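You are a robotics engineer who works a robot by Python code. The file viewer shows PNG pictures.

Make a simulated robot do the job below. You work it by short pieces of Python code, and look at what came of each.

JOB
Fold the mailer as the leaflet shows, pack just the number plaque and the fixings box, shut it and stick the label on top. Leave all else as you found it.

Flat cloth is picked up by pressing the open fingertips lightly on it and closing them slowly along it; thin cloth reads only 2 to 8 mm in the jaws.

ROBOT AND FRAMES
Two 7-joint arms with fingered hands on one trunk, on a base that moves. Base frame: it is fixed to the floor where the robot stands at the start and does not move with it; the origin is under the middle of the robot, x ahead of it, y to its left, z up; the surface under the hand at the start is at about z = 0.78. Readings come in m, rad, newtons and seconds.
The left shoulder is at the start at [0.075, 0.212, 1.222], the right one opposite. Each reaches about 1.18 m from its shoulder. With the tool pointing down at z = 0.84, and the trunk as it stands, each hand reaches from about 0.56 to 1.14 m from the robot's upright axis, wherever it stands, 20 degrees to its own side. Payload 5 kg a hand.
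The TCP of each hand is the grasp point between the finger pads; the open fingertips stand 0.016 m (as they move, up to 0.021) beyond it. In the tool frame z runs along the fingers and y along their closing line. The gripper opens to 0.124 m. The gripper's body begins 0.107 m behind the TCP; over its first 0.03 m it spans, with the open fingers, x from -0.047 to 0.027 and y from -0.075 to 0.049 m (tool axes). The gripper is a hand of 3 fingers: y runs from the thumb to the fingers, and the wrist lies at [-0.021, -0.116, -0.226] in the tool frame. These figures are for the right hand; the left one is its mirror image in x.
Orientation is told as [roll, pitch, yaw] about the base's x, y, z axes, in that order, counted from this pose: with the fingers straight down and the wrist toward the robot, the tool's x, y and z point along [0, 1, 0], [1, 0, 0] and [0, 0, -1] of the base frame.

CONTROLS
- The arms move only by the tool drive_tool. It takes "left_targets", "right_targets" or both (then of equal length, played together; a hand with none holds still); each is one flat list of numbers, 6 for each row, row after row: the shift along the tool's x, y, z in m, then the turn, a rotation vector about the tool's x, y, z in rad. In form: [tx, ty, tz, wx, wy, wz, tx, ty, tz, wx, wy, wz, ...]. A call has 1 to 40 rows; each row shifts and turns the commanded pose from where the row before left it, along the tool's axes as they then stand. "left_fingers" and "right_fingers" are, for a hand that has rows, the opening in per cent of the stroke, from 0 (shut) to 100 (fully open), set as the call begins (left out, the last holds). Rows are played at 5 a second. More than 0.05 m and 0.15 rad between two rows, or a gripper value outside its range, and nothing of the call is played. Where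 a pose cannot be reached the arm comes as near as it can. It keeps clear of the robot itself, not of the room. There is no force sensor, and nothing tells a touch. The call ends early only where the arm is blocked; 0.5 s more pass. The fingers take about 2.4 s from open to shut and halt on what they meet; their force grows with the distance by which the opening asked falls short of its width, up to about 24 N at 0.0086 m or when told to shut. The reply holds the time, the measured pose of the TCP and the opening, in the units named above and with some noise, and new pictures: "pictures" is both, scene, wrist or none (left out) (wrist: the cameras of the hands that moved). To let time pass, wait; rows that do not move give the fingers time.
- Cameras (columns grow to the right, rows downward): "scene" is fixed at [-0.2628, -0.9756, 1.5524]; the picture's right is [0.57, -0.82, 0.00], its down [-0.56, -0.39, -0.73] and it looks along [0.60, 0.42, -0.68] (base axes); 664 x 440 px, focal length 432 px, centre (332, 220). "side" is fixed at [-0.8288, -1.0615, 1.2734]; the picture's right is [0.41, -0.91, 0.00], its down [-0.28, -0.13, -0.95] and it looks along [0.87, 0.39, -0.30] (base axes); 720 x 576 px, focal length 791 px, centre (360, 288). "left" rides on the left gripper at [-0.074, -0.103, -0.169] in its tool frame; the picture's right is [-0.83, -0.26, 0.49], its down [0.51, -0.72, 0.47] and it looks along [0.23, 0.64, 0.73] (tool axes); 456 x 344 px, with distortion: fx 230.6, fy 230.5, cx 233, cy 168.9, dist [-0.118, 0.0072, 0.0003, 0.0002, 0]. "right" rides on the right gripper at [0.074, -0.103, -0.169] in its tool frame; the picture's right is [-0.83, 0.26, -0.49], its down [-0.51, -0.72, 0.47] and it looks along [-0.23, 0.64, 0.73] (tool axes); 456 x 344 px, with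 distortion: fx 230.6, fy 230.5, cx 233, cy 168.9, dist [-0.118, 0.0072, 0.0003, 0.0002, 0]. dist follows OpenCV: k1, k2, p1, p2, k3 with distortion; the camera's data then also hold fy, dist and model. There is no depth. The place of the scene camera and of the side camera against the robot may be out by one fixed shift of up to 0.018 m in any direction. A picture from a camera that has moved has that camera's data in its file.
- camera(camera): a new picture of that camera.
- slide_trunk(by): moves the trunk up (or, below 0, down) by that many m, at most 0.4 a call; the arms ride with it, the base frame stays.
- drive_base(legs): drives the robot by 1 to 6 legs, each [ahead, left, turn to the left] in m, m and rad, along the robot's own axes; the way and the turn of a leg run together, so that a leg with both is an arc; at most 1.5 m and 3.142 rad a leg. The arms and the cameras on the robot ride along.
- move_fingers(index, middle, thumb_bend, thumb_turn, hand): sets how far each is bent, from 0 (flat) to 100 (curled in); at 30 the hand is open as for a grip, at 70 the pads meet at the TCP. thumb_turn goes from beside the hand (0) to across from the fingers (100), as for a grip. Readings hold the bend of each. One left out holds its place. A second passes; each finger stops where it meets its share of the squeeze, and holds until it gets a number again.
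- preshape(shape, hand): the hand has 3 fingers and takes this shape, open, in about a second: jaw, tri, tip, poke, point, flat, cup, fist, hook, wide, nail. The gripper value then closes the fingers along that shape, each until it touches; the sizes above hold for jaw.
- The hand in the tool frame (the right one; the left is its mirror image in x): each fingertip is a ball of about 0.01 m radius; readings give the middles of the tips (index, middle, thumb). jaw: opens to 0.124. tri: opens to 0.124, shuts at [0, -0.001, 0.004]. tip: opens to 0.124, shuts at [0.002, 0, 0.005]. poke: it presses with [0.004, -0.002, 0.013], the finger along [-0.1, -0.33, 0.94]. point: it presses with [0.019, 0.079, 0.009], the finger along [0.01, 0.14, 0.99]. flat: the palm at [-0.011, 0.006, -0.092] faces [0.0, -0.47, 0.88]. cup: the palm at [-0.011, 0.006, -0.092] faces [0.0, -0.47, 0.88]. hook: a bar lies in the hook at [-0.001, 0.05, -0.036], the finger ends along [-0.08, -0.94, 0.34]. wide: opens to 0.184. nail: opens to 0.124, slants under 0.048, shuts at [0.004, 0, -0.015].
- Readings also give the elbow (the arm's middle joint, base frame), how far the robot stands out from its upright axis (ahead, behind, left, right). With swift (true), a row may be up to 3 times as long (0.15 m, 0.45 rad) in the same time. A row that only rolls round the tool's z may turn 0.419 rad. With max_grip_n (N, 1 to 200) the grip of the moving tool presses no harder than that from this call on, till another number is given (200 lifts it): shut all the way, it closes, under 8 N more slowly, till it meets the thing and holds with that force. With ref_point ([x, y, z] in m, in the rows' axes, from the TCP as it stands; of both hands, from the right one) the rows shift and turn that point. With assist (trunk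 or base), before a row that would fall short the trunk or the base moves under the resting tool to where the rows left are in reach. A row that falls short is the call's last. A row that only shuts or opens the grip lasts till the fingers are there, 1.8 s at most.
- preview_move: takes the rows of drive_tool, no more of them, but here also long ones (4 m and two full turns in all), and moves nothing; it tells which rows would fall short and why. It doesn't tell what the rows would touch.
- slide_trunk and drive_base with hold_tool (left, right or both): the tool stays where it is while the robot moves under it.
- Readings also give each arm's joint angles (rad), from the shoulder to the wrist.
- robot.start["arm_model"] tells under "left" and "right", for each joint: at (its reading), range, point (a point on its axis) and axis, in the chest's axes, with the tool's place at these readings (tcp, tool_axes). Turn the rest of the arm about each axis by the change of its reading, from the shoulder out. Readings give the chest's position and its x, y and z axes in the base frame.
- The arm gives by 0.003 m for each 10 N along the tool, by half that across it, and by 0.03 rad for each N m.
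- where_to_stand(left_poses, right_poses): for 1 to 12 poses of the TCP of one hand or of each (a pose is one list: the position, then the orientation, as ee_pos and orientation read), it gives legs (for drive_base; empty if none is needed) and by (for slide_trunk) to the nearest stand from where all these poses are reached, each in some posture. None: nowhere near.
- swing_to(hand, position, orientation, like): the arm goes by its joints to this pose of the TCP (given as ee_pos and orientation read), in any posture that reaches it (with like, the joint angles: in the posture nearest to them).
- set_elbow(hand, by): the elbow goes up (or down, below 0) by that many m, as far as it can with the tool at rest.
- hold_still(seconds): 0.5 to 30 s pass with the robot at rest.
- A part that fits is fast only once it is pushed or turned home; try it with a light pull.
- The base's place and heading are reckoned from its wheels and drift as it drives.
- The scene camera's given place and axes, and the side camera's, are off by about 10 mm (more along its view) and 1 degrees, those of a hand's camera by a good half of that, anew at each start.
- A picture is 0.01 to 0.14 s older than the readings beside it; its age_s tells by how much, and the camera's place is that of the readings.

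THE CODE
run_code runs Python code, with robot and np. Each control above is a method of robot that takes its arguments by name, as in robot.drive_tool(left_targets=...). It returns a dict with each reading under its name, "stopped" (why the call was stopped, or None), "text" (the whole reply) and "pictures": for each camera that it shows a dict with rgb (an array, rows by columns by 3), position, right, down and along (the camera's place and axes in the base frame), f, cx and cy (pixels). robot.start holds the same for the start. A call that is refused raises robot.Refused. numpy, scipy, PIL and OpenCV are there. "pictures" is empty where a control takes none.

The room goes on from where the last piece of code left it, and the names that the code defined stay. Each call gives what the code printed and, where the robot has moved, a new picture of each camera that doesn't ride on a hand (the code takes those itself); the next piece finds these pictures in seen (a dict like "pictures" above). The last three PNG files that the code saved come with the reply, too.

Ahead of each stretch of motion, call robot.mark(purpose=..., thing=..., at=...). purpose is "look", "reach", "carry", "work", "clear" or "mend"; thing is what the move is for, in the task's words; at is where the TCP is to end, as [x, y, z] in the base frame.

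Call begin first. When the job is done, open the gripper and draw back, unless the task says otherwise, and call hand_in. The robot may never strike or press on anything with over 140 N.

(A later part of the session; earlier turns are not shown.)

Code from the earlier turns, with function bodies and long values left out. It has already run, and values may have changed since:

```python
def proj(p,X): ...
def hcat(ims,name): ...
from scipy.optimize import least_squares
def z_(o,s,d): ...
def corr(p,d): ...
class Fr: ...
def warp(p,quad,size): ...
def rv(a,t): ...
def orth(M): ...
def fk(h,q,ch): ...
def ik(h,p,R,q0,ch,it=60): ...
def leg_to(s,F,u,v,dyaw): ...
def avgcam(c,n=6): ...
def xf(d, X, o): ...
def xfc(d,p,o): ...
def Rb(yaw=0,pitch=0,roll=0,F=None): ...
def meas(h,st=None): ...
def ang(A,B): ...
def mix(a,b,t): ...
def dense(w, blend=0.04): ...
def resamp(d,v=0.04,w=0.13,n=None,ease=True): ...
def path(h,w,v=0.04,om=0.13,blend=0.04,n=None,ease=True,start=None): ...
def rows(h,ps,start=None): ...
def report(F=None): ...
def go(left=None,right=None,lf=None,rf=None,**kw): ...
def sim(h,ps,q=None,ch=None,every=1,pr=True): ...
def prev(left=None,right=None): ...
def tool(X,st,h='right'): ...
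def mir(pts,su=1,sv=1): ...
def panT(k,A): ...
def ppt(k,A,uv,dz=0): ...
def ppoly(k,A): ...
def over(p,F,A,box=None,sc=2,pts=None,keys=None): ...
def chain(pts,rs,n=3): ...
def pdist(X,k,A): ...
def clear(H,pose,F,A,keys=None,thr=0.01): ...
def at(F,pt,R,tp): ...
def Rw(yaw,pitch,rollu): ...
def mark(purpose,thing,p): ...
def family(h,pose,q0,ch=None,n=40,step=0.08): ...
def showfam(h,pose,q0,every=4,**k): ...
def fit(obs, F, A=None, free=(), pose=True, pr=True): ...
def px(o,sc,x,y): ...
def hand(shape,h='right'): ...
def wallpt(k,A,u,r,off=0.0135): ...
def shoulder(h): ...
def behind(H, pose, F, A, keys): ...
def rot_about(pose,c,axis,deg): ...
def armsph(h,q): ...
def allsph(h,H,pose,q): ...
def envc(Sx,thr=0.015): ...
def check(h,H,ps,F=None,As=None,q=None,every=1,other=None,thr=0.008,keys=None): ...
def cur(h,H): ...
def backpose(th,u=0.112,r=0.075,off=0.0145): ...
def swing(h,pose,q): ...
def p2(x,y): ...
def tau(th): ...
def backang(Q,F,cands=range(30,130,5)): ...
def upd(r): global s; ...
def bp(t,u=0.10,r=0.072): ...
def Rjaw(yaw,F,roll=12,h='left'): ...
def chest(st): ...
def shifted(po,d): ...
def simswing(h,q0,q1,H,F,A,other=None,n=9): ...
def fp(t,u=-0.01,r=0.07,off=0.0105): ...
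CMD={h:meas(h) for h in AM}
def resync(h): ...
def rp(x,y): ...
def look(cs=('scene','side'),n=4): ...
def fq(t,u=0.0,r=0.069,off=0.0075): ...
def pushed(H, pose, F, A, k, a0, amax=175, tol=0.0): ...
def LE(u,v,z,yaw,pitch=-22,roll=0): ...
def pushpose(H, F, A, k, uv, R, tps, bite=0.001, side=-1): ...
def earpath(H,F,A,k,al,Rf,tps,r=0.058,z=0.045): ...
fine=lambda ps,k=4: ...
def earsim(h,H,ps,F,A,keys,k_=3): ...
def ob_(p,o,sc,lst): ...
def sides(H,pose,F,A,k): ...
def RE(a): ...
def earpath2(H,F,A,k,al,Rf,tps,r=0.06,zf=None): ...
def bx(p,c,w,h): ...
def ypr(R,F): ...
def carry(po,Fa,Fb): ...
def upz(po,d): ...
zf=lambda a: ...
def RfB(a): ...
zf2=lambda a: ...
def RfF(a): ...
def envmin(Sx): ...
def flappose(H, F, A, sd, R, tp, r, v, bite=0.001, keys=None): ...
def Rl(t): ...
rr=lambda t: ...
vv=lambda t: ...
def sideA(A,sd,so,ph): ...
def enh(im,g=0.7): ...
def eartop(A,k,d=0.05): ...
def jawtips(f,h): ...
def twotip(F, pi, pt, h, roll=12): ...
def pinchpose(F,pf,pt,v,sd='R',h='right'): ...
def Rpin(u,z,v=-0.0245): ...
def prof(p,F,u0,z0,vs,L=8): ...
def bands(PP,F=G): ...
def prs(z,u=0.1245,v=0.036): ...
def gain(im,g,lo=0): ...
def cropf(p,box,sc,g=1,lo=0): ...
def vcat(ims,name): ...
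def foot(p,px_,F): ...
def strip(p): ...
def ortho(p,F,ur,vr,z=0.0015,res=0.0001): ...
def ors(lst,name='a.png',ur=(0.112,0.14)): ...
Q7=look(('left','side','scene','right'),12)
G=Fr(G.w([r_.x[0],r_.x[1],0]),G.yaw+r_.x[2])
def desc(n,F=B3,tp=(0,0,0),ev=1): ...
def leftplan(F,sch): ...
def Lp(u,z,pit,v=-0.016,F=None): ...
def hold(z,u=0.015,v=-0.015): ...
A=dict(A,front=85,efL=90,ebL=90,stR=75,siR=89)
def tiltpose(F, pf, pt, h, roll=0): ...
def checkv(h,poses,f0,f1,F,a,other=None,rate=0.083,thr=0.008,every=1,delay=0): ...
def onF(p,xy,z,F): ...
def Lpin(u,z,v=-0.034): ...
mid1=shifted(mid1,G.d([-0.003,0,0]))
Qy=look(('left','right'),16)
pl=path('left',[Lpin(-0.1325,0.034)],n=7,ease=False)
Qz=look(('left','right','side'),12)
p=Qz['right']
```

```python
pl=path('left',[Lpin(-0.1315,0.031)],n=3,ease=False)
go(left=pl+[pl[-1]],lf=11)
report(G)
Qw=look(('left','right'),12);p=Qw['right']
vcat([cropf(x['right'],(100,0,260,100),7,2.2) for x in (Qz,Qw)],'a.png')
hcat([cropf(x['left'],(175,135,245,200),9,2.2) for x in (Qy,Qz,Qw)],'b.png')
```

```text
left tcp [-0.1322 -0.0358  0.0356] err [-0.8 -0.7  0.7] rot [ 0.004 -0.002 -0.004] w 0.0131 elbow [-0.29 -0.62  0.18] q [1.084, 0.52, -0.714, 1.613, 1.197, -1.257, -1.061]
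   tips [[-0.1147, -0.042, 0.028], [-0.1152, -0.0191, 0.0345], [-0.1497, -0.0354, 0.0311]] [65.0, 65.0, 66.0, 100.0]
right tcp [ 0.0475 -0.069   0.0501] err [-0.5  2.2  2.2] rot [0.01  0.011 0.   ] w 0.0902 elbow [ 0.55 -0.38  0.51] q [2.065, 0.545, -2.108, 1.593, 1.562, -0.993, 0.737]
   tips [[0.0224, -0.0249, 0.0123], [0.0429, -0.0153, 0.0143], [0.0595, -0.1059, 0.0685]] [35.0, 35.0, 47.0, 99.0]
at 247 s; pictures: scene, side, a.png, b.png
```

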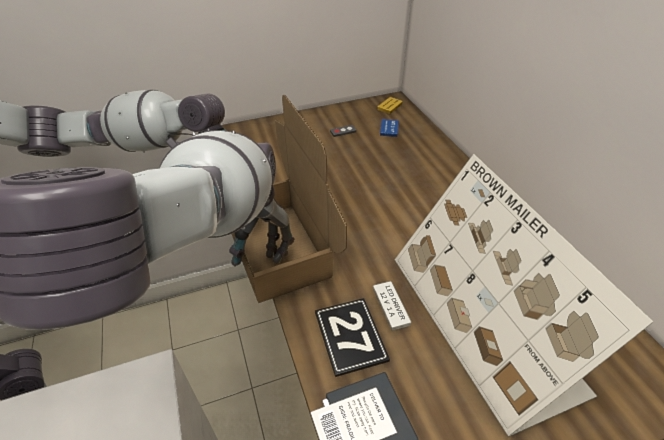

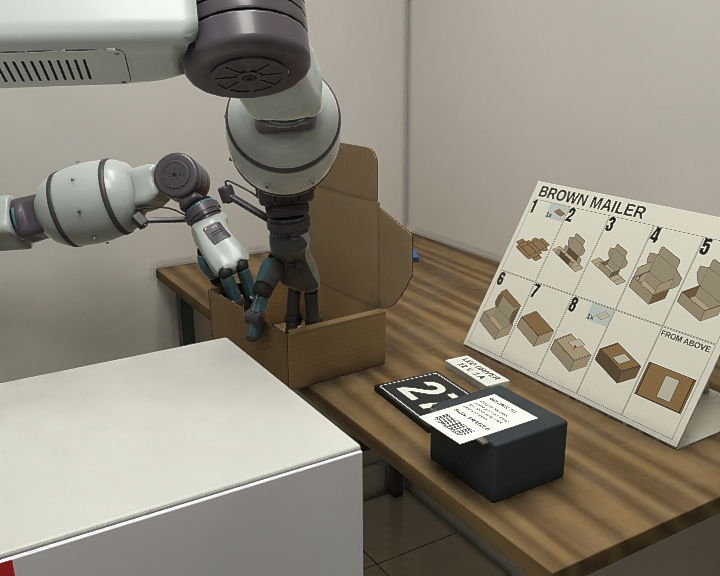

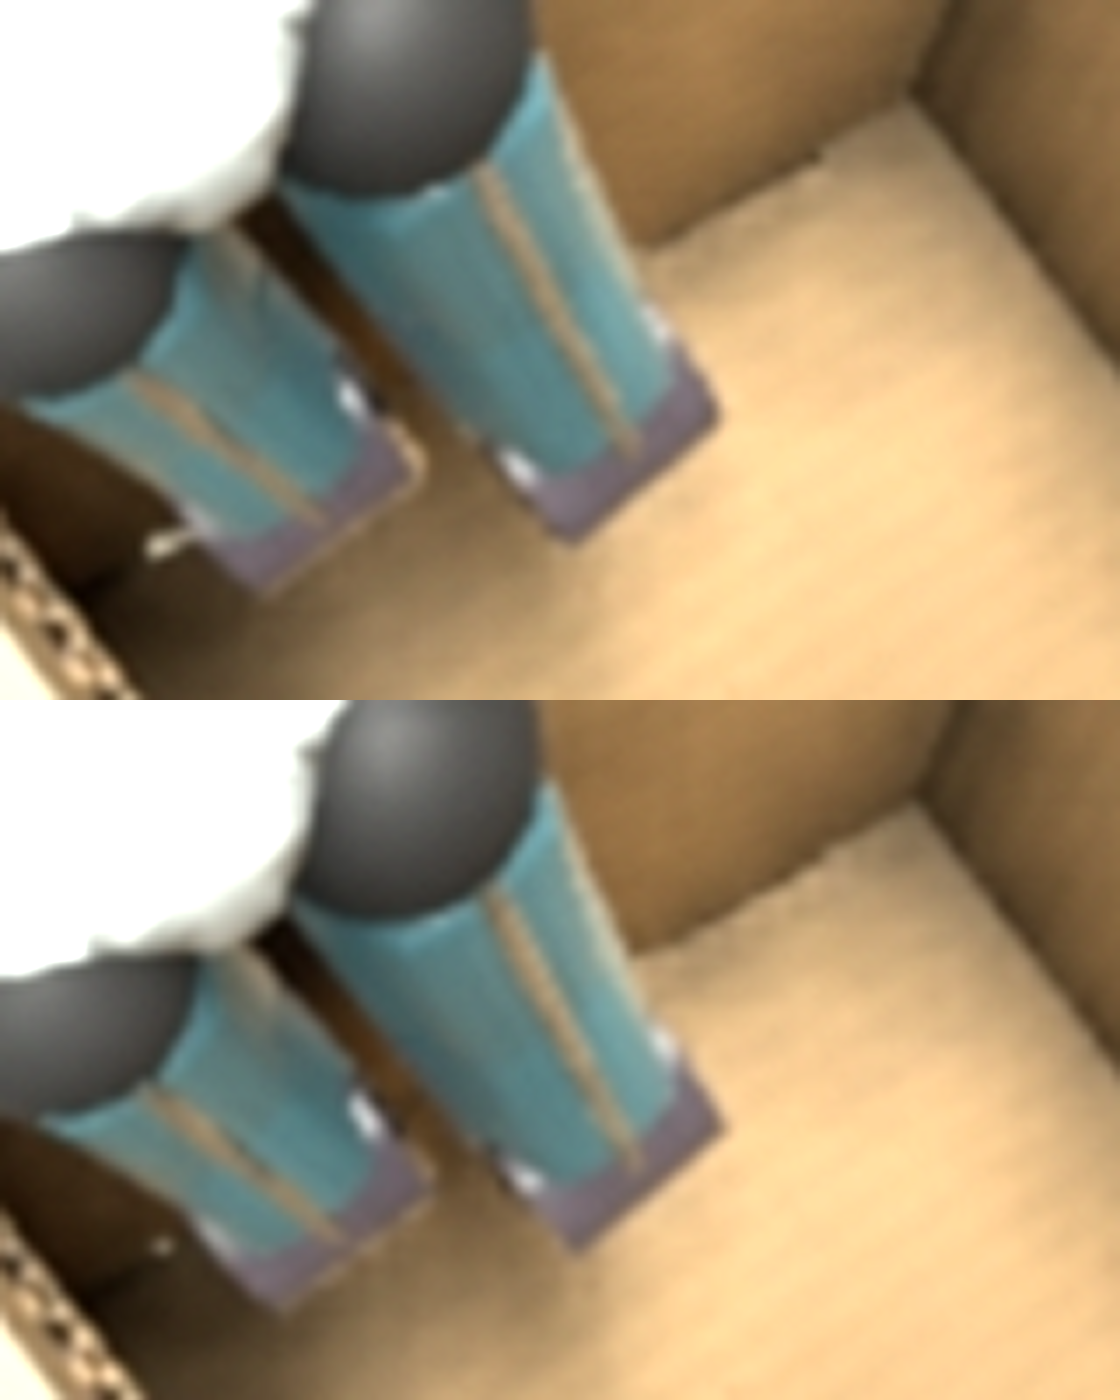

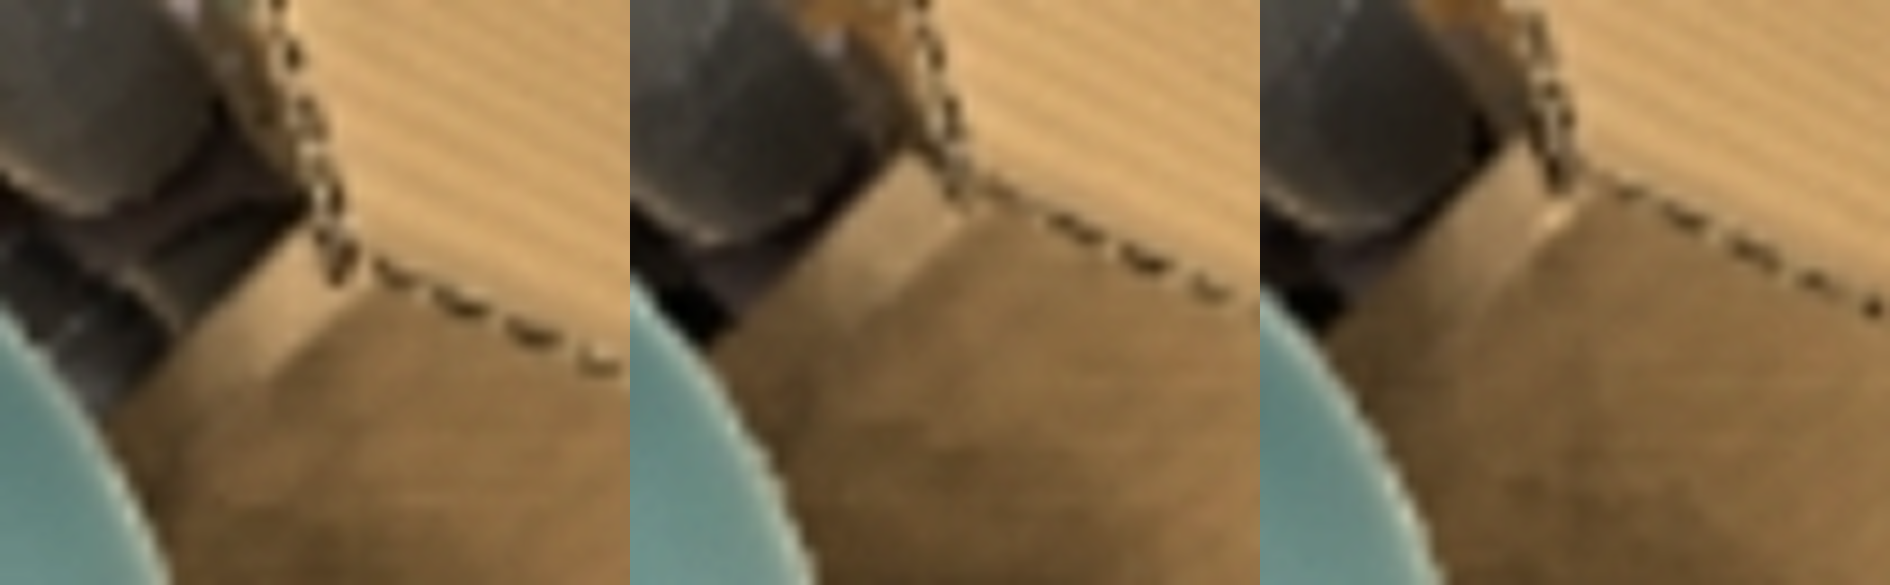

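```python
def tri2(lst):
    def f(x): return np.concatenate([proj(p,np.array([x]))[0]-uv for p,uv in lst])
    r=least_squares(f,G.w([0,0,0.05]));return r.x,r.fun.round(1)
hcat([cropf(Q7['right'],(255,5,325,90),9,2.0),cropf(Q7['side'],(200,275,270,335),10,1.8)],'a.png')
for nm,a,b,c in (('root',(252,128),(104,217),(555,35)),('peak',(430,95),(268,157),None),('end',(510,118),(335,165),None)):
    l=[(Q7['side'],px((165,270),6,*a)),(Q7['scene'],px((205,170),7,*b))]
    x,r=tri2(l);print(nm,G.l(x).round(4),r)
```

```text
root [-0.1279 -0.0943  0.0892] [ 0.2  0.1 -0.2 -0.1]
peak [-0.14   -0.0326  0.0844] [ 0.  0. -0. -0.]
end [-0.1367 -0.0093  0.074 ] [-0.3 -0.1  0.4  0.2]
at 247 s; pictures: a.png
```

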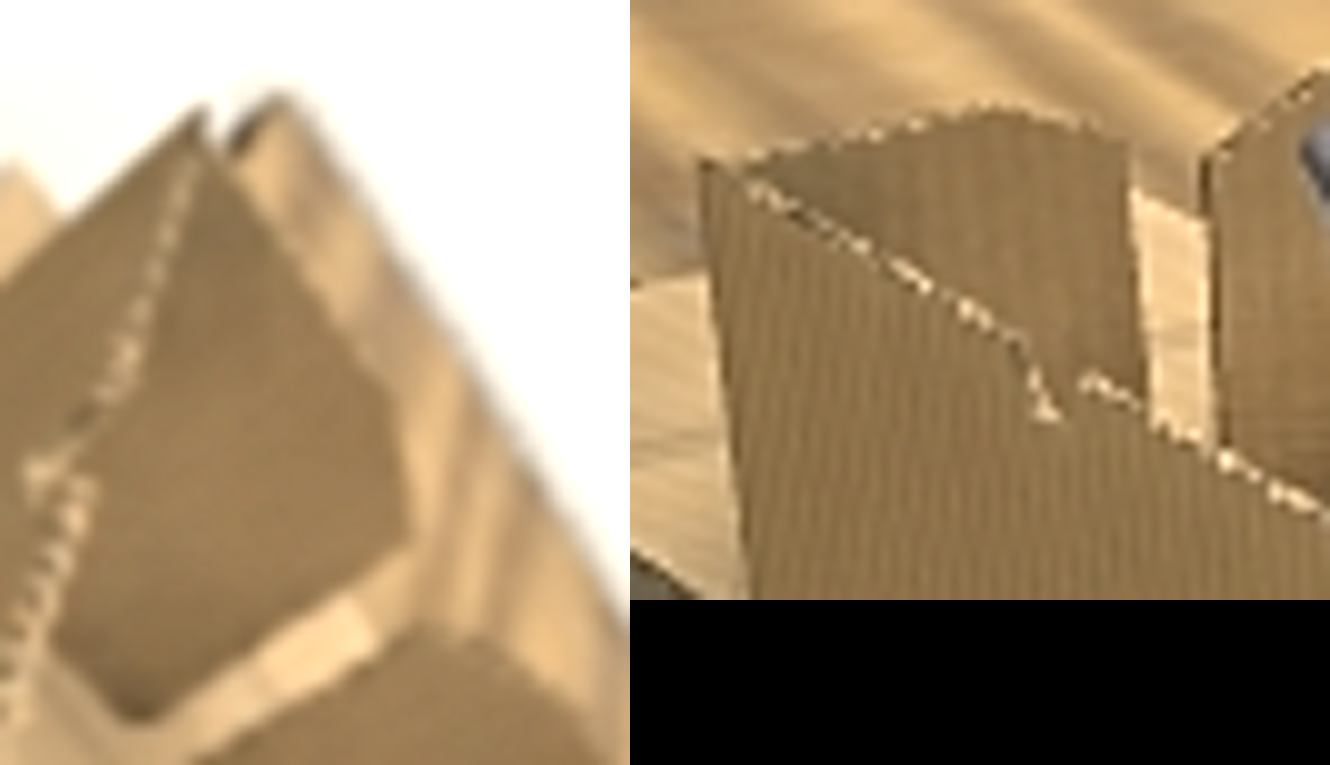

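```python
AL=dict(A,front=88,soL=90,stL=75,siL=105)
HR=hand(0.55,'right');iR,mR,tR=jawtips(0.55,'right')
OL=cur('left',hand(0.11,'left'))
def prR(z,u=-0.1245,v=0.04,R=None,F=None): return at(F or G,(u,v,z),R if R is not None else RprR,(iR+mR)/2)
for yaw,pit,rol,v in [(86,8,-1,0.04),(86,8,-1,0.033),(84,12,-3,0.04),(86,4,-1,0.036)]:
    R=Rb(yaw,pit,rol,G);po=prR(0.103,v=v,R=R);print(G.l(po[0]+np.array([iR,mR,tR])@R.T).round(4).tolist())
    check('right',HR,[upz(CMD['right'],0.07),mix(upz(CMD['right'],0.07),po,0.5),po],G,AL,other=OL,thr=0.02,every=2)
```

```text
[[-0.1251, 0.0277, 0.103], [-0.1239, 0.0523, 0.103], [-0.0372, 0.0301, 0.0924]]
0  m0.49 q [ 2.2  0.6 -2.1  1.6  1.6 -1.1  0.7] el [ 0.56 -0.38  0.55] {}
2  m0.82 q [ 1.8  0.5 -1.6  1.3  2.  -0.8 -1. ] el [ 0.53 -0.38  0.4 ] {'lid': (3, 44, 'in'), 'tuck': (-11, 46, 'in'), 'ebL': (9, 9, 'in'), 'soL': (4, 19, 'in'), 'stL': (-3, 9, 'out'), 'siL': (0, 9, 'in'), 'other': (40, 13, 31)}
[[-0.1251, 0.0207, 0.103], [-0.1239, 0.0453, 0.103], [-0.0372, 0.0231, 0.0924]]
0  m0.49 q [ 2.2  0.6 -2.1  1.6  1.6 -1.1  0.7] el [ 0.56 -0.38  0.55] {}
2  m0.83 q [ 1.8  0.5 -1.6  1.3  2.  -0.8 -0.9] el [ 0.54 -0.38  0.4 ] {'lid': (10, 44, 'in'), 'tuck': (-4, 46, 'in'), 'ebL': (9, 9, 'in'), 'soL': (4, 19, 'in'), 'stL': (-3, 9, 'out'), 'siL': (0, 9, 'in'), 'other': (33, 13, 31)}
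[[-0.1256, 0.0278, 0.1026], [-0.1234, 0.0522, 0.1034], [-0.0386, 0.0271, 0.0862]]
0  m0.49 q [ 2.2  0.6 -2.1  1.6  1.6 -1.1  0.7] el [ 0.56 -0.38  0.55] {}
2  m0.83 q [ 1.7  0.6 -1.6  1.4  2.  -0.7 -1. ] el [ 0.55 -0.39  0.39] {'lid': (14, 46, 'in'), 'tuck': (5, 46, 'in'), 'ebL': (9, 9, 'in'), 'soL': (3, 19, 'in'), 'stL': (-3, 19, 'out'), 'siL': (0, 19, 'in'), 'other': (38, 13, 31)}
[[-0.1251, 0.0237, 0.103], [-0.1239, 0.0483, 0.103], [-0.0367, 0.0261, 0.0986]]
0  m0.49 q [ 2.2  0.6 -2.1  1.6  1.6 -1.1  0.7] el [ 0.56 -0.38  0.55] {}
2  m0.87 q [ 1.8  0.5 -1.7  1.3  2.  -0.8 -0.9] el [ 0.53 -0.38  0.42] {'lid': (7, 44, 'in'), 'tuck': (-8, 46, 'in'), 'ebL': (9, 9, 'in'), 'soL': (4, 19, 'in'), 'stL': (-3, 9, 'out'), 'siL': (0, 9, 'in'), 'other': (36, 13, 31)}
at 247 s; pictures: none, as the robot has not moved
```

```python
Qw2=look(('scene','side'),8)
hcat([over(Qw2['scene'],G,dict(AL,back=90.5,lid=2),(260,85,370,270),5,keys=['lid','tuck','lfR','lfL']),over(Qw2['side'],G,dict(AL,back=90.5,lid=2),(300,130,430,330),4.5,keys=['lid','tuck','lfR'])],'a.png')
AL=dict(AL,back=90.5,lid=2)
for yaw,pit,rol,v in [(80,14,-6,0.034),(82,14,-5,0.03),(80,10,-8,0.036)]:
    R=Rb(yaw,pit,rol,G);po=prR(0.103,v=v,R=R);print(G.l(po[0]+np.array([iR,mR,tR])@R.T).round(4).tolist())
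    check('right',HR,[mix(upz(CMD['right'],0.07),po,0.5),po],G,AL,other=OL,thr=0.025,every=2,keys=['lid','tuck','lfL','back'])
```

```text
[[-0.1266, 0.0219, 0.102], [-0.1224, 0.0461, 0.104], [-0.0404, 0.0152, 0.083]]
0  m0.57 q [ 2.1  0.6 -2.   1.6  1.5 -0.7  0.3] el [ 0.58 -0.39  0.51] {'other': (22, 19, 3)}
1  m0.89 q [ 1.8  0.6 -1.7  1.5  2.  -0.5 -0.8] el [ 0.57 -0.4   0.4 ] {'other': (27, 12, 31)}
[[-0.1261, 0.0179, 0.1022], [-0.1229, 0.0421, 0.1038], [-0.0398, 0.0142, 0.0831]]
0  m0.59 q [ 2.   0.6 -2.   1.6  1.6 -0.7  0.2] el [ 0.58 -0.39  0.51] {'other': (21, 19, 3)}
1  m0.86 q [ 1.7  0.6 -1.6  1.4  2.  -0.6 -0.9] el [ 0.57 -0.4   0.39] {'tuck': (19, 46, 'in'), 'other': (25, 12, 31)}
[[-0.1266, 0.024, 0.1015], [-0.1224, 0.048, 0.1045], [-0.0393, 0.017, 0.0889]]
0  m0.56 q [ 2.1  0.6 -2.   1.6  1.5 -0.7  0.3] el [ 0.57 -0.38  0.52] {'other': (23, 19, 3)}
1  m0.81 q [ 1.8  0.6 -1.8  1.5  1.9 -0.5 -0.7] el [ 0.57 -0.39  0.43] {'other': (27, 12, 31)}
at 247 s; pictures: a.png
```

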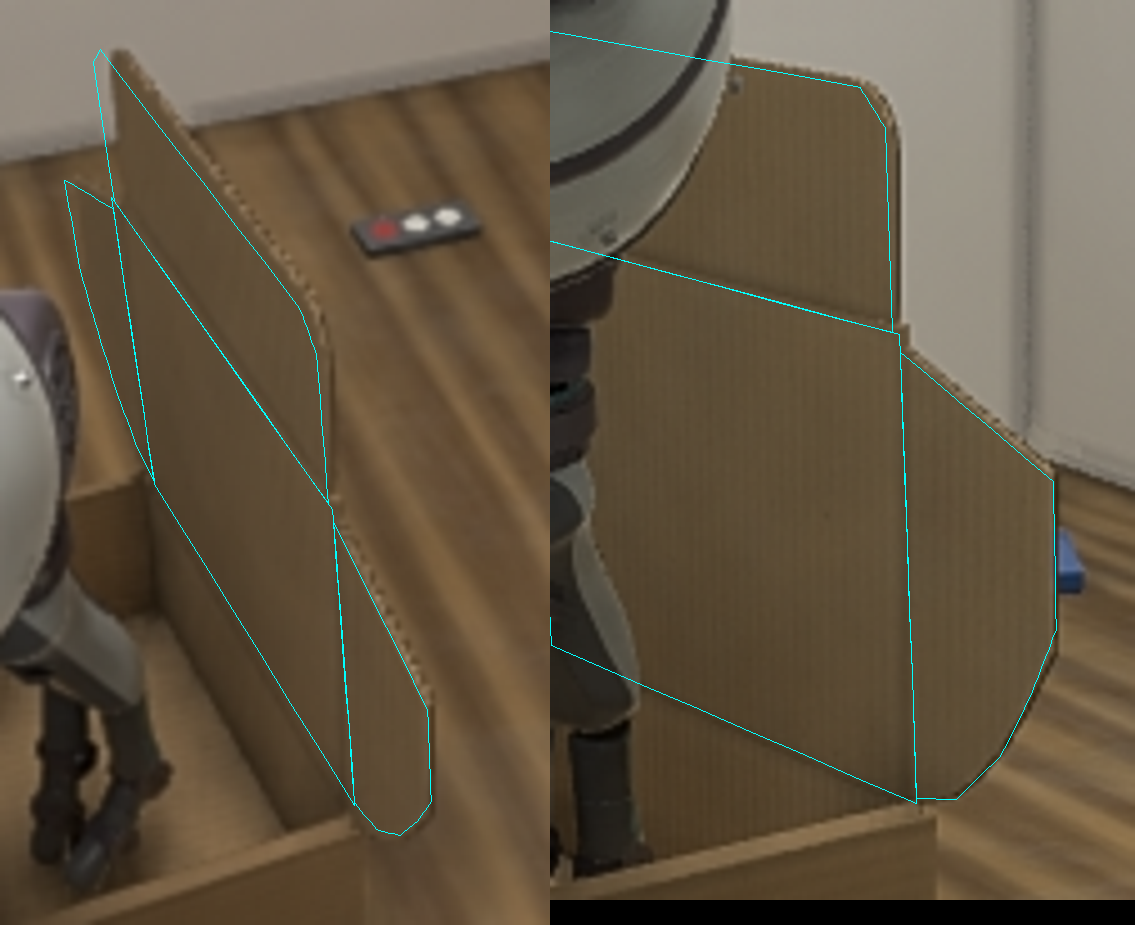

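```python
RprR=Rb(82,14,-5,G)
w1=shifted(CMD['right'],G.d([0.002,-0.004,0.035]))
w2=at(G,(-0.015,0.005,0.115),Rb(52,-8,-4,G),(iR+mR)/2)
w3=at(G,(-0.09,0.036,0.128),Rb(76,10,-5,G),(iR+mR)/2)
pr_=path('right',[w1,w2,w3,prR(0.11,-0.1235,0.037)],v=0.035,om=0.14,blend=0.02)
_=checkv('right',pr_,0.75,0.55,G,AL,OL,every=2)
```

```text
0 f0.67 0  m0.46 q [ 2.1  0.6 -2.1  1.6  1.6 -1.   0.7] el [ 0.55 -0.38  0.52] {}
2 f0.55 0  m0.49 q [ 2.1  0.6 -2.1  1.7  1.5 -0.9  0.6] el [ 0.57 -0.39  0.54] {}
4 f0.55 0  m0.51 q [ 2.1  0.6 -2.1  1.7  1.4 -0.8  0.4] el [ 0.59 -0.39  0.54] {}
6 f0.55 0  m0.55 q [ 2.1  0.7 -2.   1.7  1.4 -0.6  0.2] el [ 0.6  -0.4   0.52] {}
8 f0.55 0  m0.66 q [ 2.   0.7 -1.9  1.6  1.7 -0.5 -0.3] el [ 0.6  -0.4   0.48] {'other': (35, 16, 30)}
10 f0.55 0  m0.87 q [ 1.8  0.6 -1.7  1.5  2.  -0.6 -0.8] el [ 0.58 -0.39  0.42] {'other': (35, 14, 30)}
11 f0.55 0  m0.82 q [ 1.8  0.6 -1.7  1.4  2.  -0.6 -0.9] el [ 0.57 -0.39  0.4 ] {'stL': (4, 19, 'out'), 'siL': (6, 19, 'in'), 'other': (33, 13, 31)}
at 247 s; pictures: none, as the robot has not moved
```

```python
mark('reach','top strip of the left side wall',pr_[-1][0])
go(right=pr_,rf=55)
report(G)
R1=look(('left','right'),8)
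hcat([cropf(R1['right'],(0,0,456,344),3,1.8)],'a.png')
print(onF(R1['right'],(233,169),0.09,G))
```

```text
left tcp [-0.1321 -0.0341  0.0366] err [-0.6  1.   1.7] rot [ 0.004 -0.002 -0.004] w 0.0131 elbow [-0.29 -0.63  0.18] q [1.086, 0.52, -0.714, 1.614, 1.197, -1.258, -1.059]
   tips [[-0.1164, -0.0402, 0.03], [-0.115, -0.0173, 0.0355], [-0.1502, -0.0337, 0.0326]] [66.0, 66.0, 66.0, 100.0]
right tcp [-0.0791  0.0286  0.1047] err [1.8 1.7 1.1] rot [0.002 0.    0.001] w 0.068 elbow [ 0.57 -0.39  0.4 ] q [1.756, 0.597, -1.637, 1.435, 2.023, -0.593, -0.923]
   tips [[-0.1231, 0.0275, 0.1098], [-0.1202, 0.0505, 0.111], [-0.0372, 0.0227, 0.0903]] [48.0, 48.0, 48.0, 100.0]
[-0.165   0.0393  0.09  ]
at 250 s; pictures: scene, side, a.png
```

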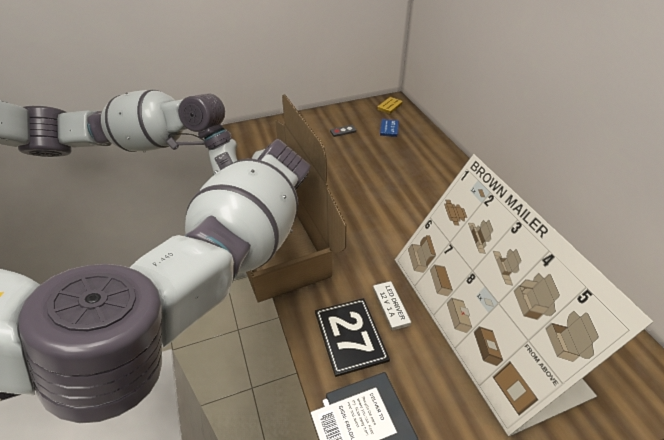

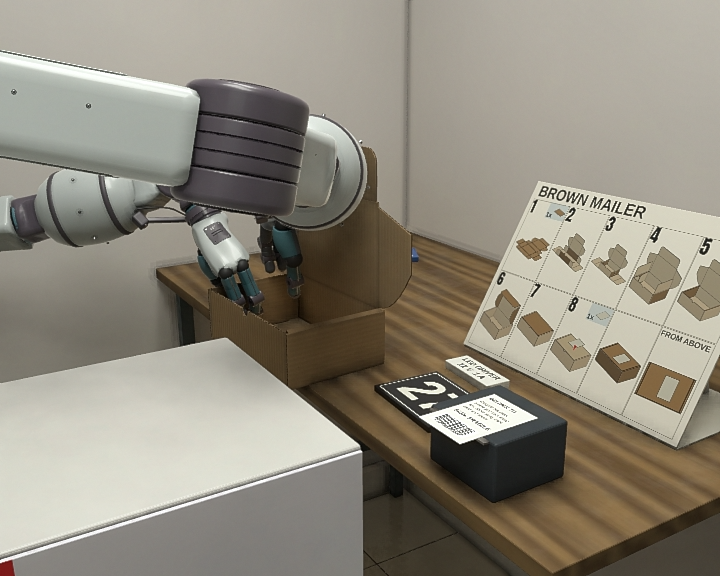

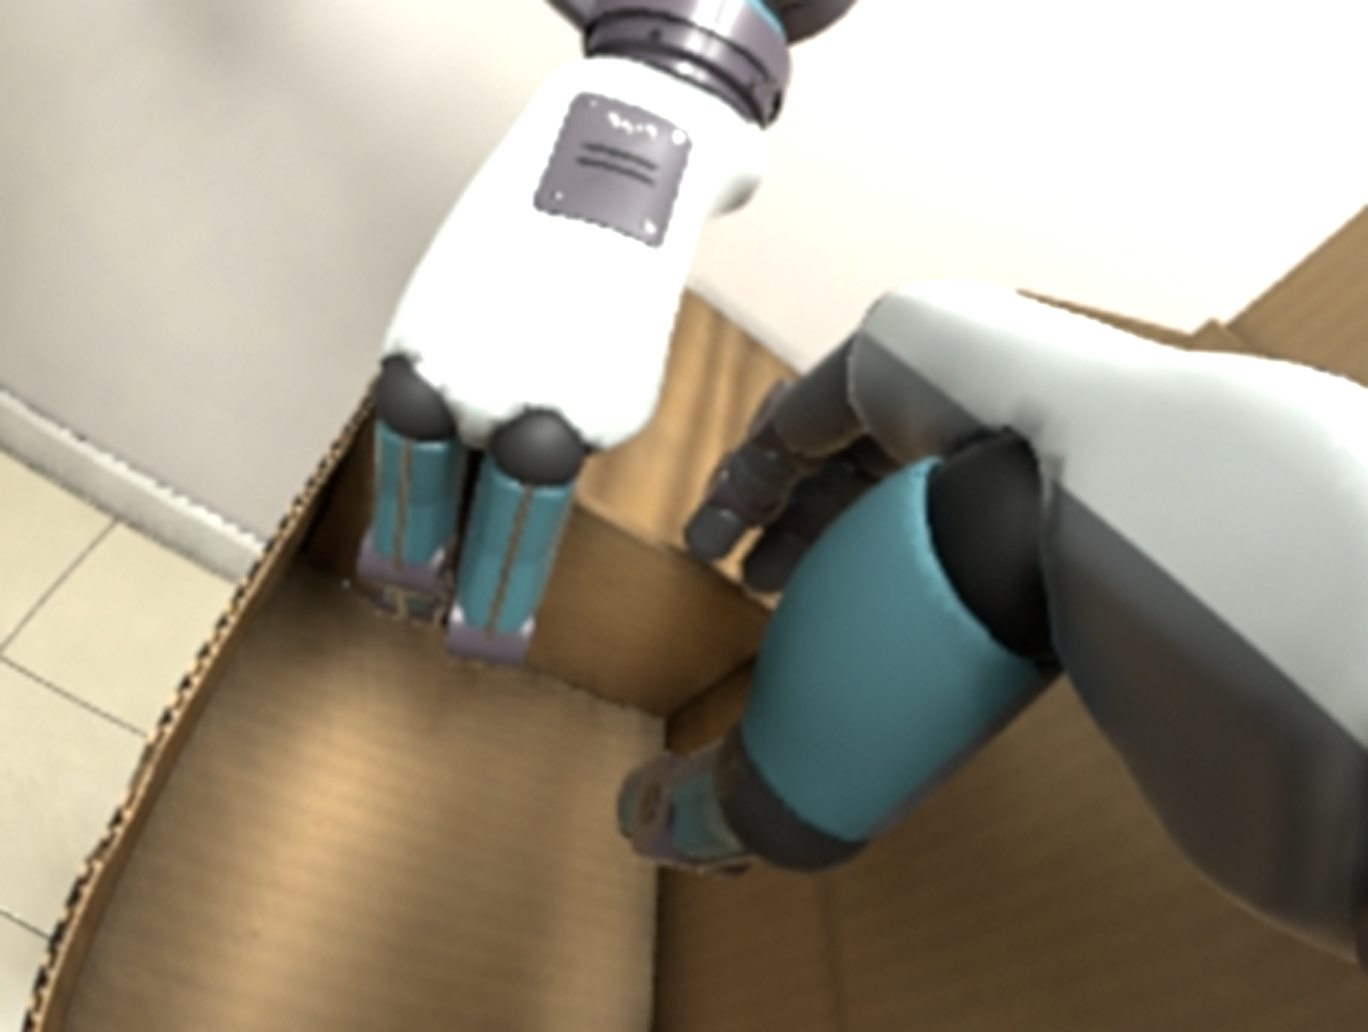

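```python
p=R1['right']
for xy,z in (((578,497),0.091),((765,607),0.091),((665,718),0.003),((530,667),0.003),((345,585),0.002)): print(onF(p,np.array(xy)/3,z,G))
print(G.l(p['position']))
pL=R1['left'];hcat([cropf(pL,(175,135,245,200),9,2.2),cropf(p,(185,150,265,215),9,2.2)],'a.png')
```

```text
[-0.1331 -0.0133  0.091 ]
[-0.1277  0.07    0.091 ]
[-0.1285  0.0864  0.003 ]
[-0.1266  0.0168  0.003 ]
[-0.1285 -0.0636  0.002 ]
[ 0.04335118 -0.07447652  0.23522234]
at 250 s; pictures: a.png
```

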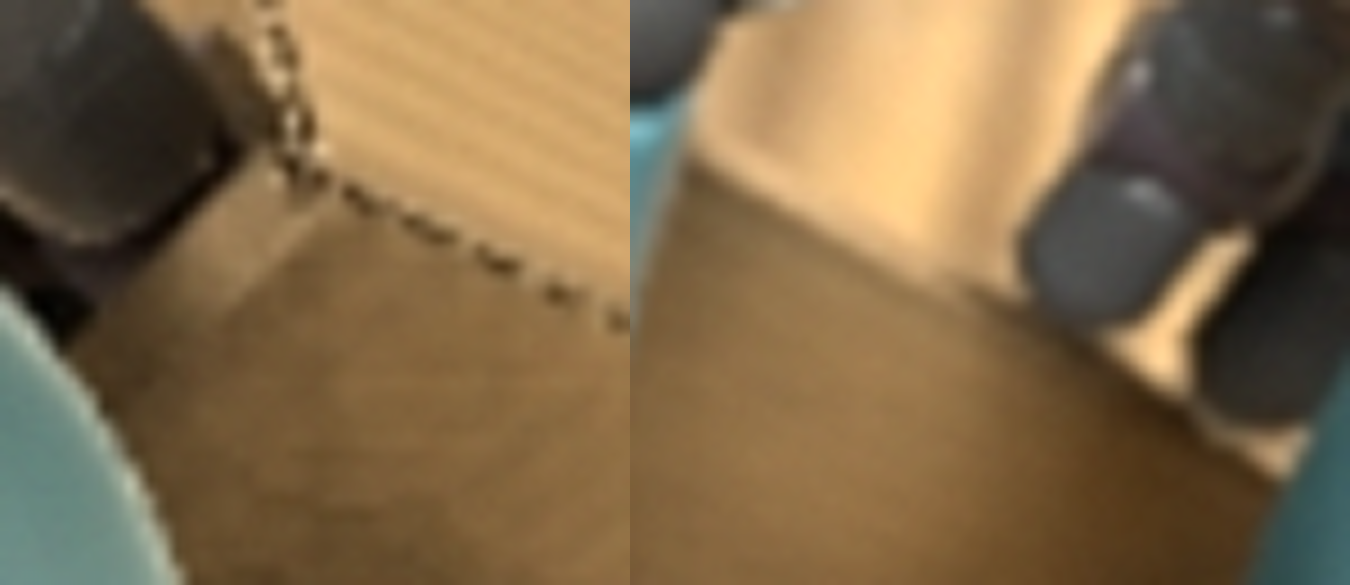

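```python
mark('work','left inner wall of the mailer',prR(0.086,-0.1275,0.037)[0])
imsL=[cropf(R1['left'],(175,135,245,200),7,2.2)];imsR=[cropf(R1['right'],(95,160,265,250),5,2.4)]
for w_ in ([prR(0.105,-0.1275,0.037),prR(0.094,-0.1275,0.037)],[prR(0.085,-0.1275,0.037)]):
    go(right=path('right',w_,n=4,blend=0.002))
    report(G)
    R2=look(('left','right'),8);imsL.append(cropf(R2['left'],(175,135,245,200),7,2.2));imsR.append(cropf(R2['right'],(95,160,265,250),5,2.4))
hcat(imsL,'a.png');vcat(imsR,'b.png')
```

```text
left tcp [-0.1315 -0.0354  0.0354] err [-0.1 -0.3  0.5] rot [ 0.004 -0.002 -0.004] w 0.0131 elbow [-0.29 -0.62  0.18] q [1.086, 0.52, -0.714, 1.614, 1.197, -1.258, -1.059]
   tips [[-0.1159, -0.0415, 0.0288], [-0.1145, -0.0187, 0.0343], [-0.1497, -0.0351, 0.0314]] [66.0, 66.0, 66.0, 100.0]
right tcp [-0.0846  0.027   0.0926] err [0.3 0.1 5. ] rot [ 0.007  0.015 -0.002] w 0.0687 elbow [ 0.57 -0.39  0.38] q [1.726, 0.588, -1.62, 1.422, 2.023, -0.581, -0.944]
   tips [[-0.13, 0.0253, 0.0983], [-0.124, 0.0492, 0.1014], [-0.0428, 0.0211, 0.0775]] [47.0, 49.0, 48.0, 100.0]
left tcp [-0.131  -0.0352  0.0357] err [ 0.4 -0.1  0.8] rot [ 0.006 -0.004 -0.002] w 0.0131 elbow [-0.29 -0.62  0.18] q [1.08, 0.52, -0.716, 1.611, 1.197, -1.255, -1.063]
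   tips [[-0.1153, -0.0413, 0.0291], [-0.1139, -0.0184, 0.0347], [-0.1491, -0.0349, 0.0316]] [66.0, 66.0, 66.0, 100.0]
right tcp [-0.0862  0.028   0.0915] err [-1.3  1.2 12.9] rot [ 0.01   0.035 -0.004] w 0.0693 elbow [ 0.57 -0.4   0.38] q [1.705, 0.588, -1.609, 1.414, 2.042, -0.569, -0.972]
   tips [[-0.1331, 0.027, 0.0981], [-0.1262, 0.0497, 0.1011], [-0.0448, 0.0221, 0.0756]] [46.0, 48.0, 48.0, 100.0]
at 253 s; pictures: scene, side, a.png, b.png
```

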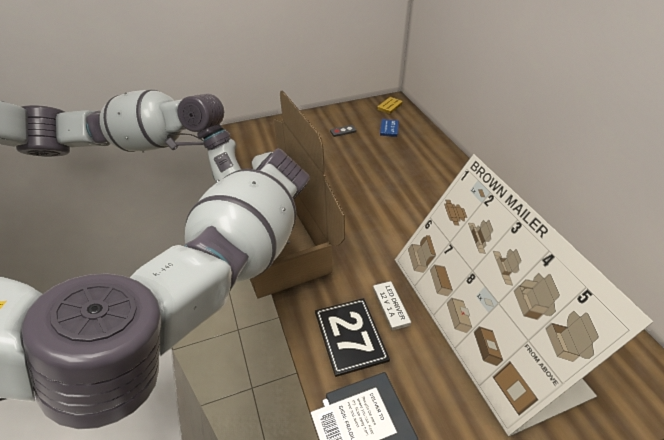

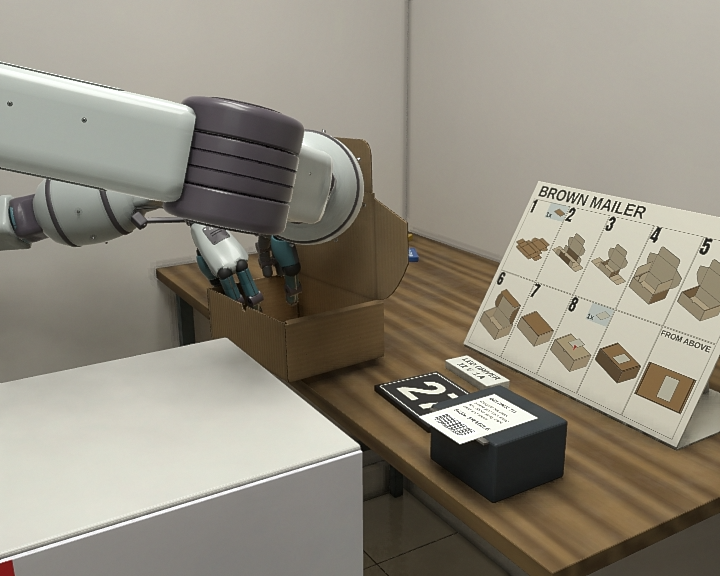

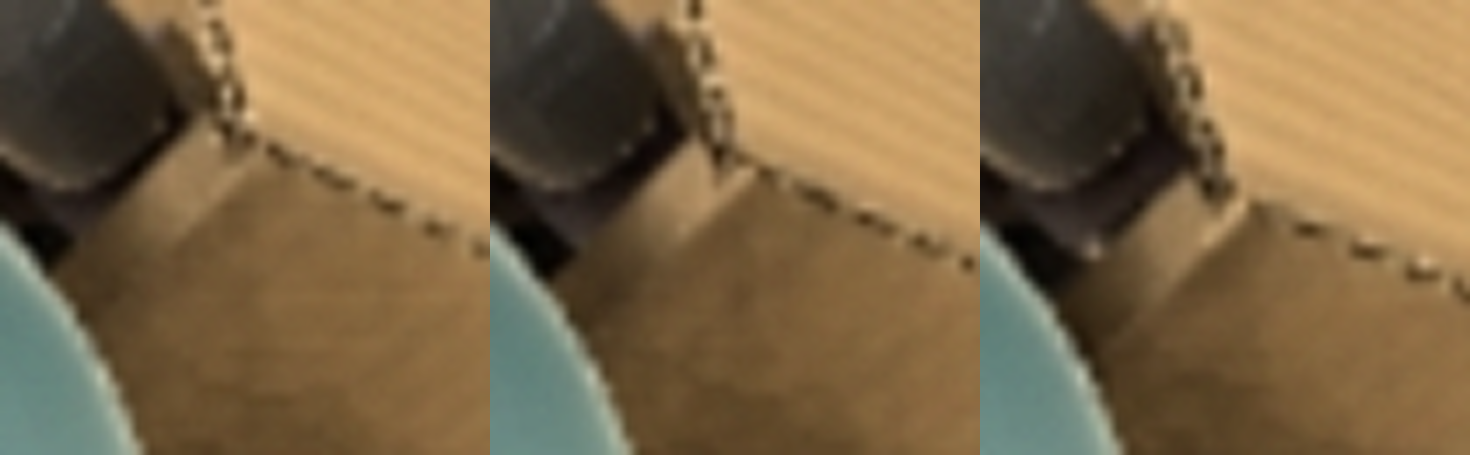

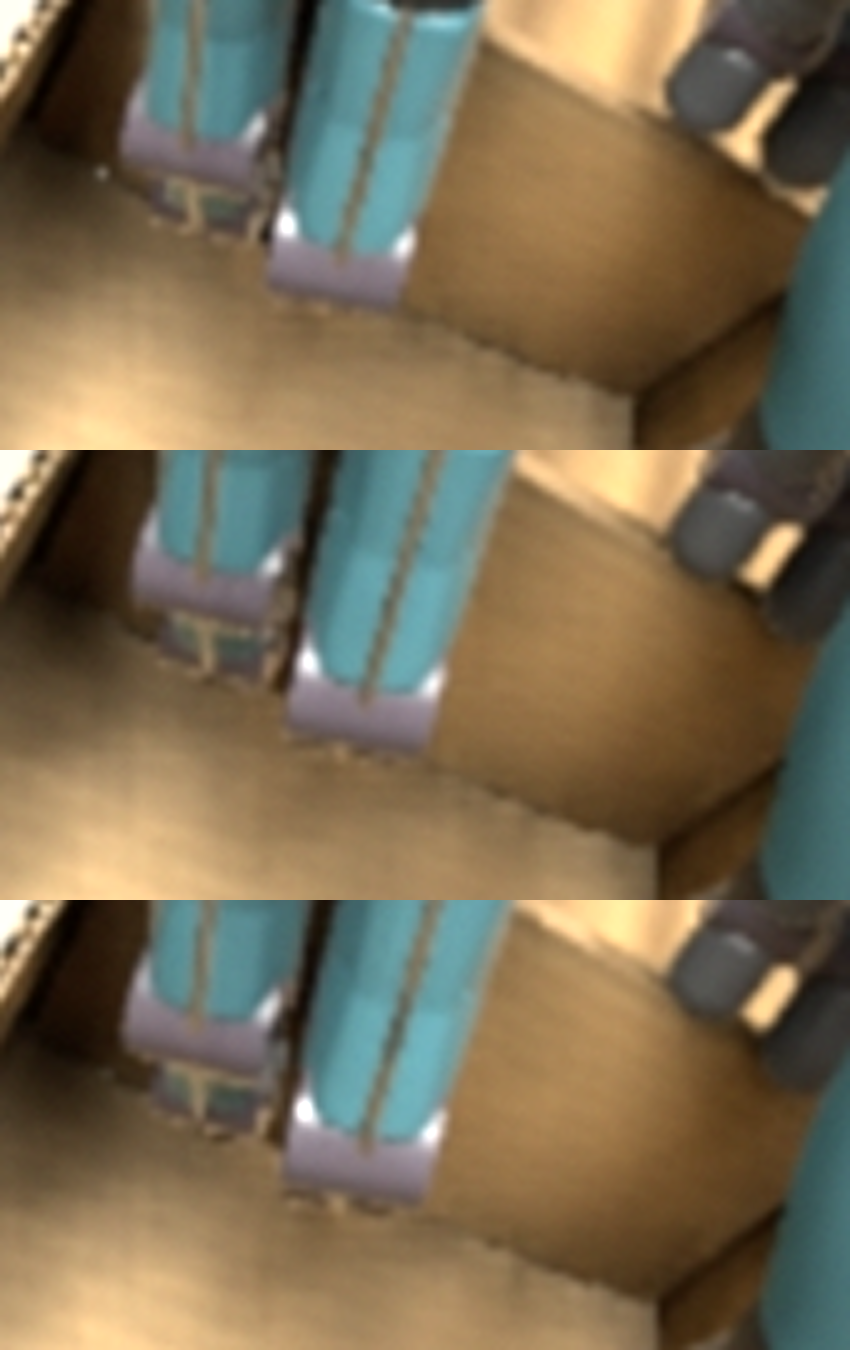

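```python
mark('clear','left inner wall of the mailer',prR(0.112,-0.124,0.037)[0])
go(right=path('right',[prR(0.099,-0.126,0.037),prR(0.112,-0.124,0.037)],n=6,blend=0.002))
R3=look(('left','right'),8)
report(G)
go(left=path('left',[Lpin(-0.126,0.031)],n=5),lf=36)
report(G)
R4=look(('left','right'),12)
hcat([cropf(x['left'],(175,135,245,200),7,2.2) for x in (R1,R3,R4)],'a.png');vcat([cropf(x['right'],(95,160,265,260),5,2.4) for x in (R1,R3,R4)],'b.png')
for x in (R1,R3,R4): pass
```

```text
left tcp [-0.1318 -0.0338  0.0362] err [-0.3  1.3  1.3] rot [ 0.004 -0.004 -0.005] w 0.0131 elbow [-0.29 -0.62  0.18] q [1.086, 0.52, -0.714, 1.616, 1.197, -1.258, -1.059]
   tips [[-0.1161, -0.0399, 0.0296], [-0.1147, -0.0171, 0.0352], [-0.1499, -0.0334, 0.0321]] [66.0, 65.0, 66.0, 100.0]
right tcp [-0.0825  0.0263  0.1059] err [-1.1 -0.5  0.3] rot [ 0.    -0.003 -0.002] w 0.0677 elbow [ 0.57 -0.39  0.4 ] q [1.766, 0.597, -1.648, 1.443, 2.019, -0.588, -0.908]
   tips [[-0.126, 0.0245, 0.1106], [-0.1245, 0.0486, 0.1129], [-0.0405, 0.0204, 0.0917]] [48.0, 48.0, 48.0, 100.0]
left tcp [-0.1274 -0.0343  0.0354] err [-1.5  0.7  0.5] rot [ 0.004 -0.004 -0.005] w 0.042 elbow [-0.28 -0.62  0.18] q [1.086, 0.515, -0.717, 1.614, 1.19, -1.257, -1.054]
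   tips [[-0.0966, -0.0409, 0.0271], [-0.096, -0.0173, 0.0341], [-0.1604, -0.0336, 0.0317]] [56.0, 56.0, 56.0, 100.0]
right tcp [-0.0825  0.0263  0.1056] err [-1.1 -0.5 -0. ] rot [ 0.    -0.003 -0.002] w 0.0677 elbow [ 0.57 -0.39  0.4 ] q [1.765, 0.597, -1.648, 1.442, 2.021, -0.588, -0.908]
   tips [[-0.126, 0.0245, 0.1103], [-0.1245, 0.0486, 0.1126], [-0.0405, 0.0204, 0.0914]] [48.0, 48.0, 48.0, 100.0]
at 257 s; pictures: scene, side, a.png, b.png
```

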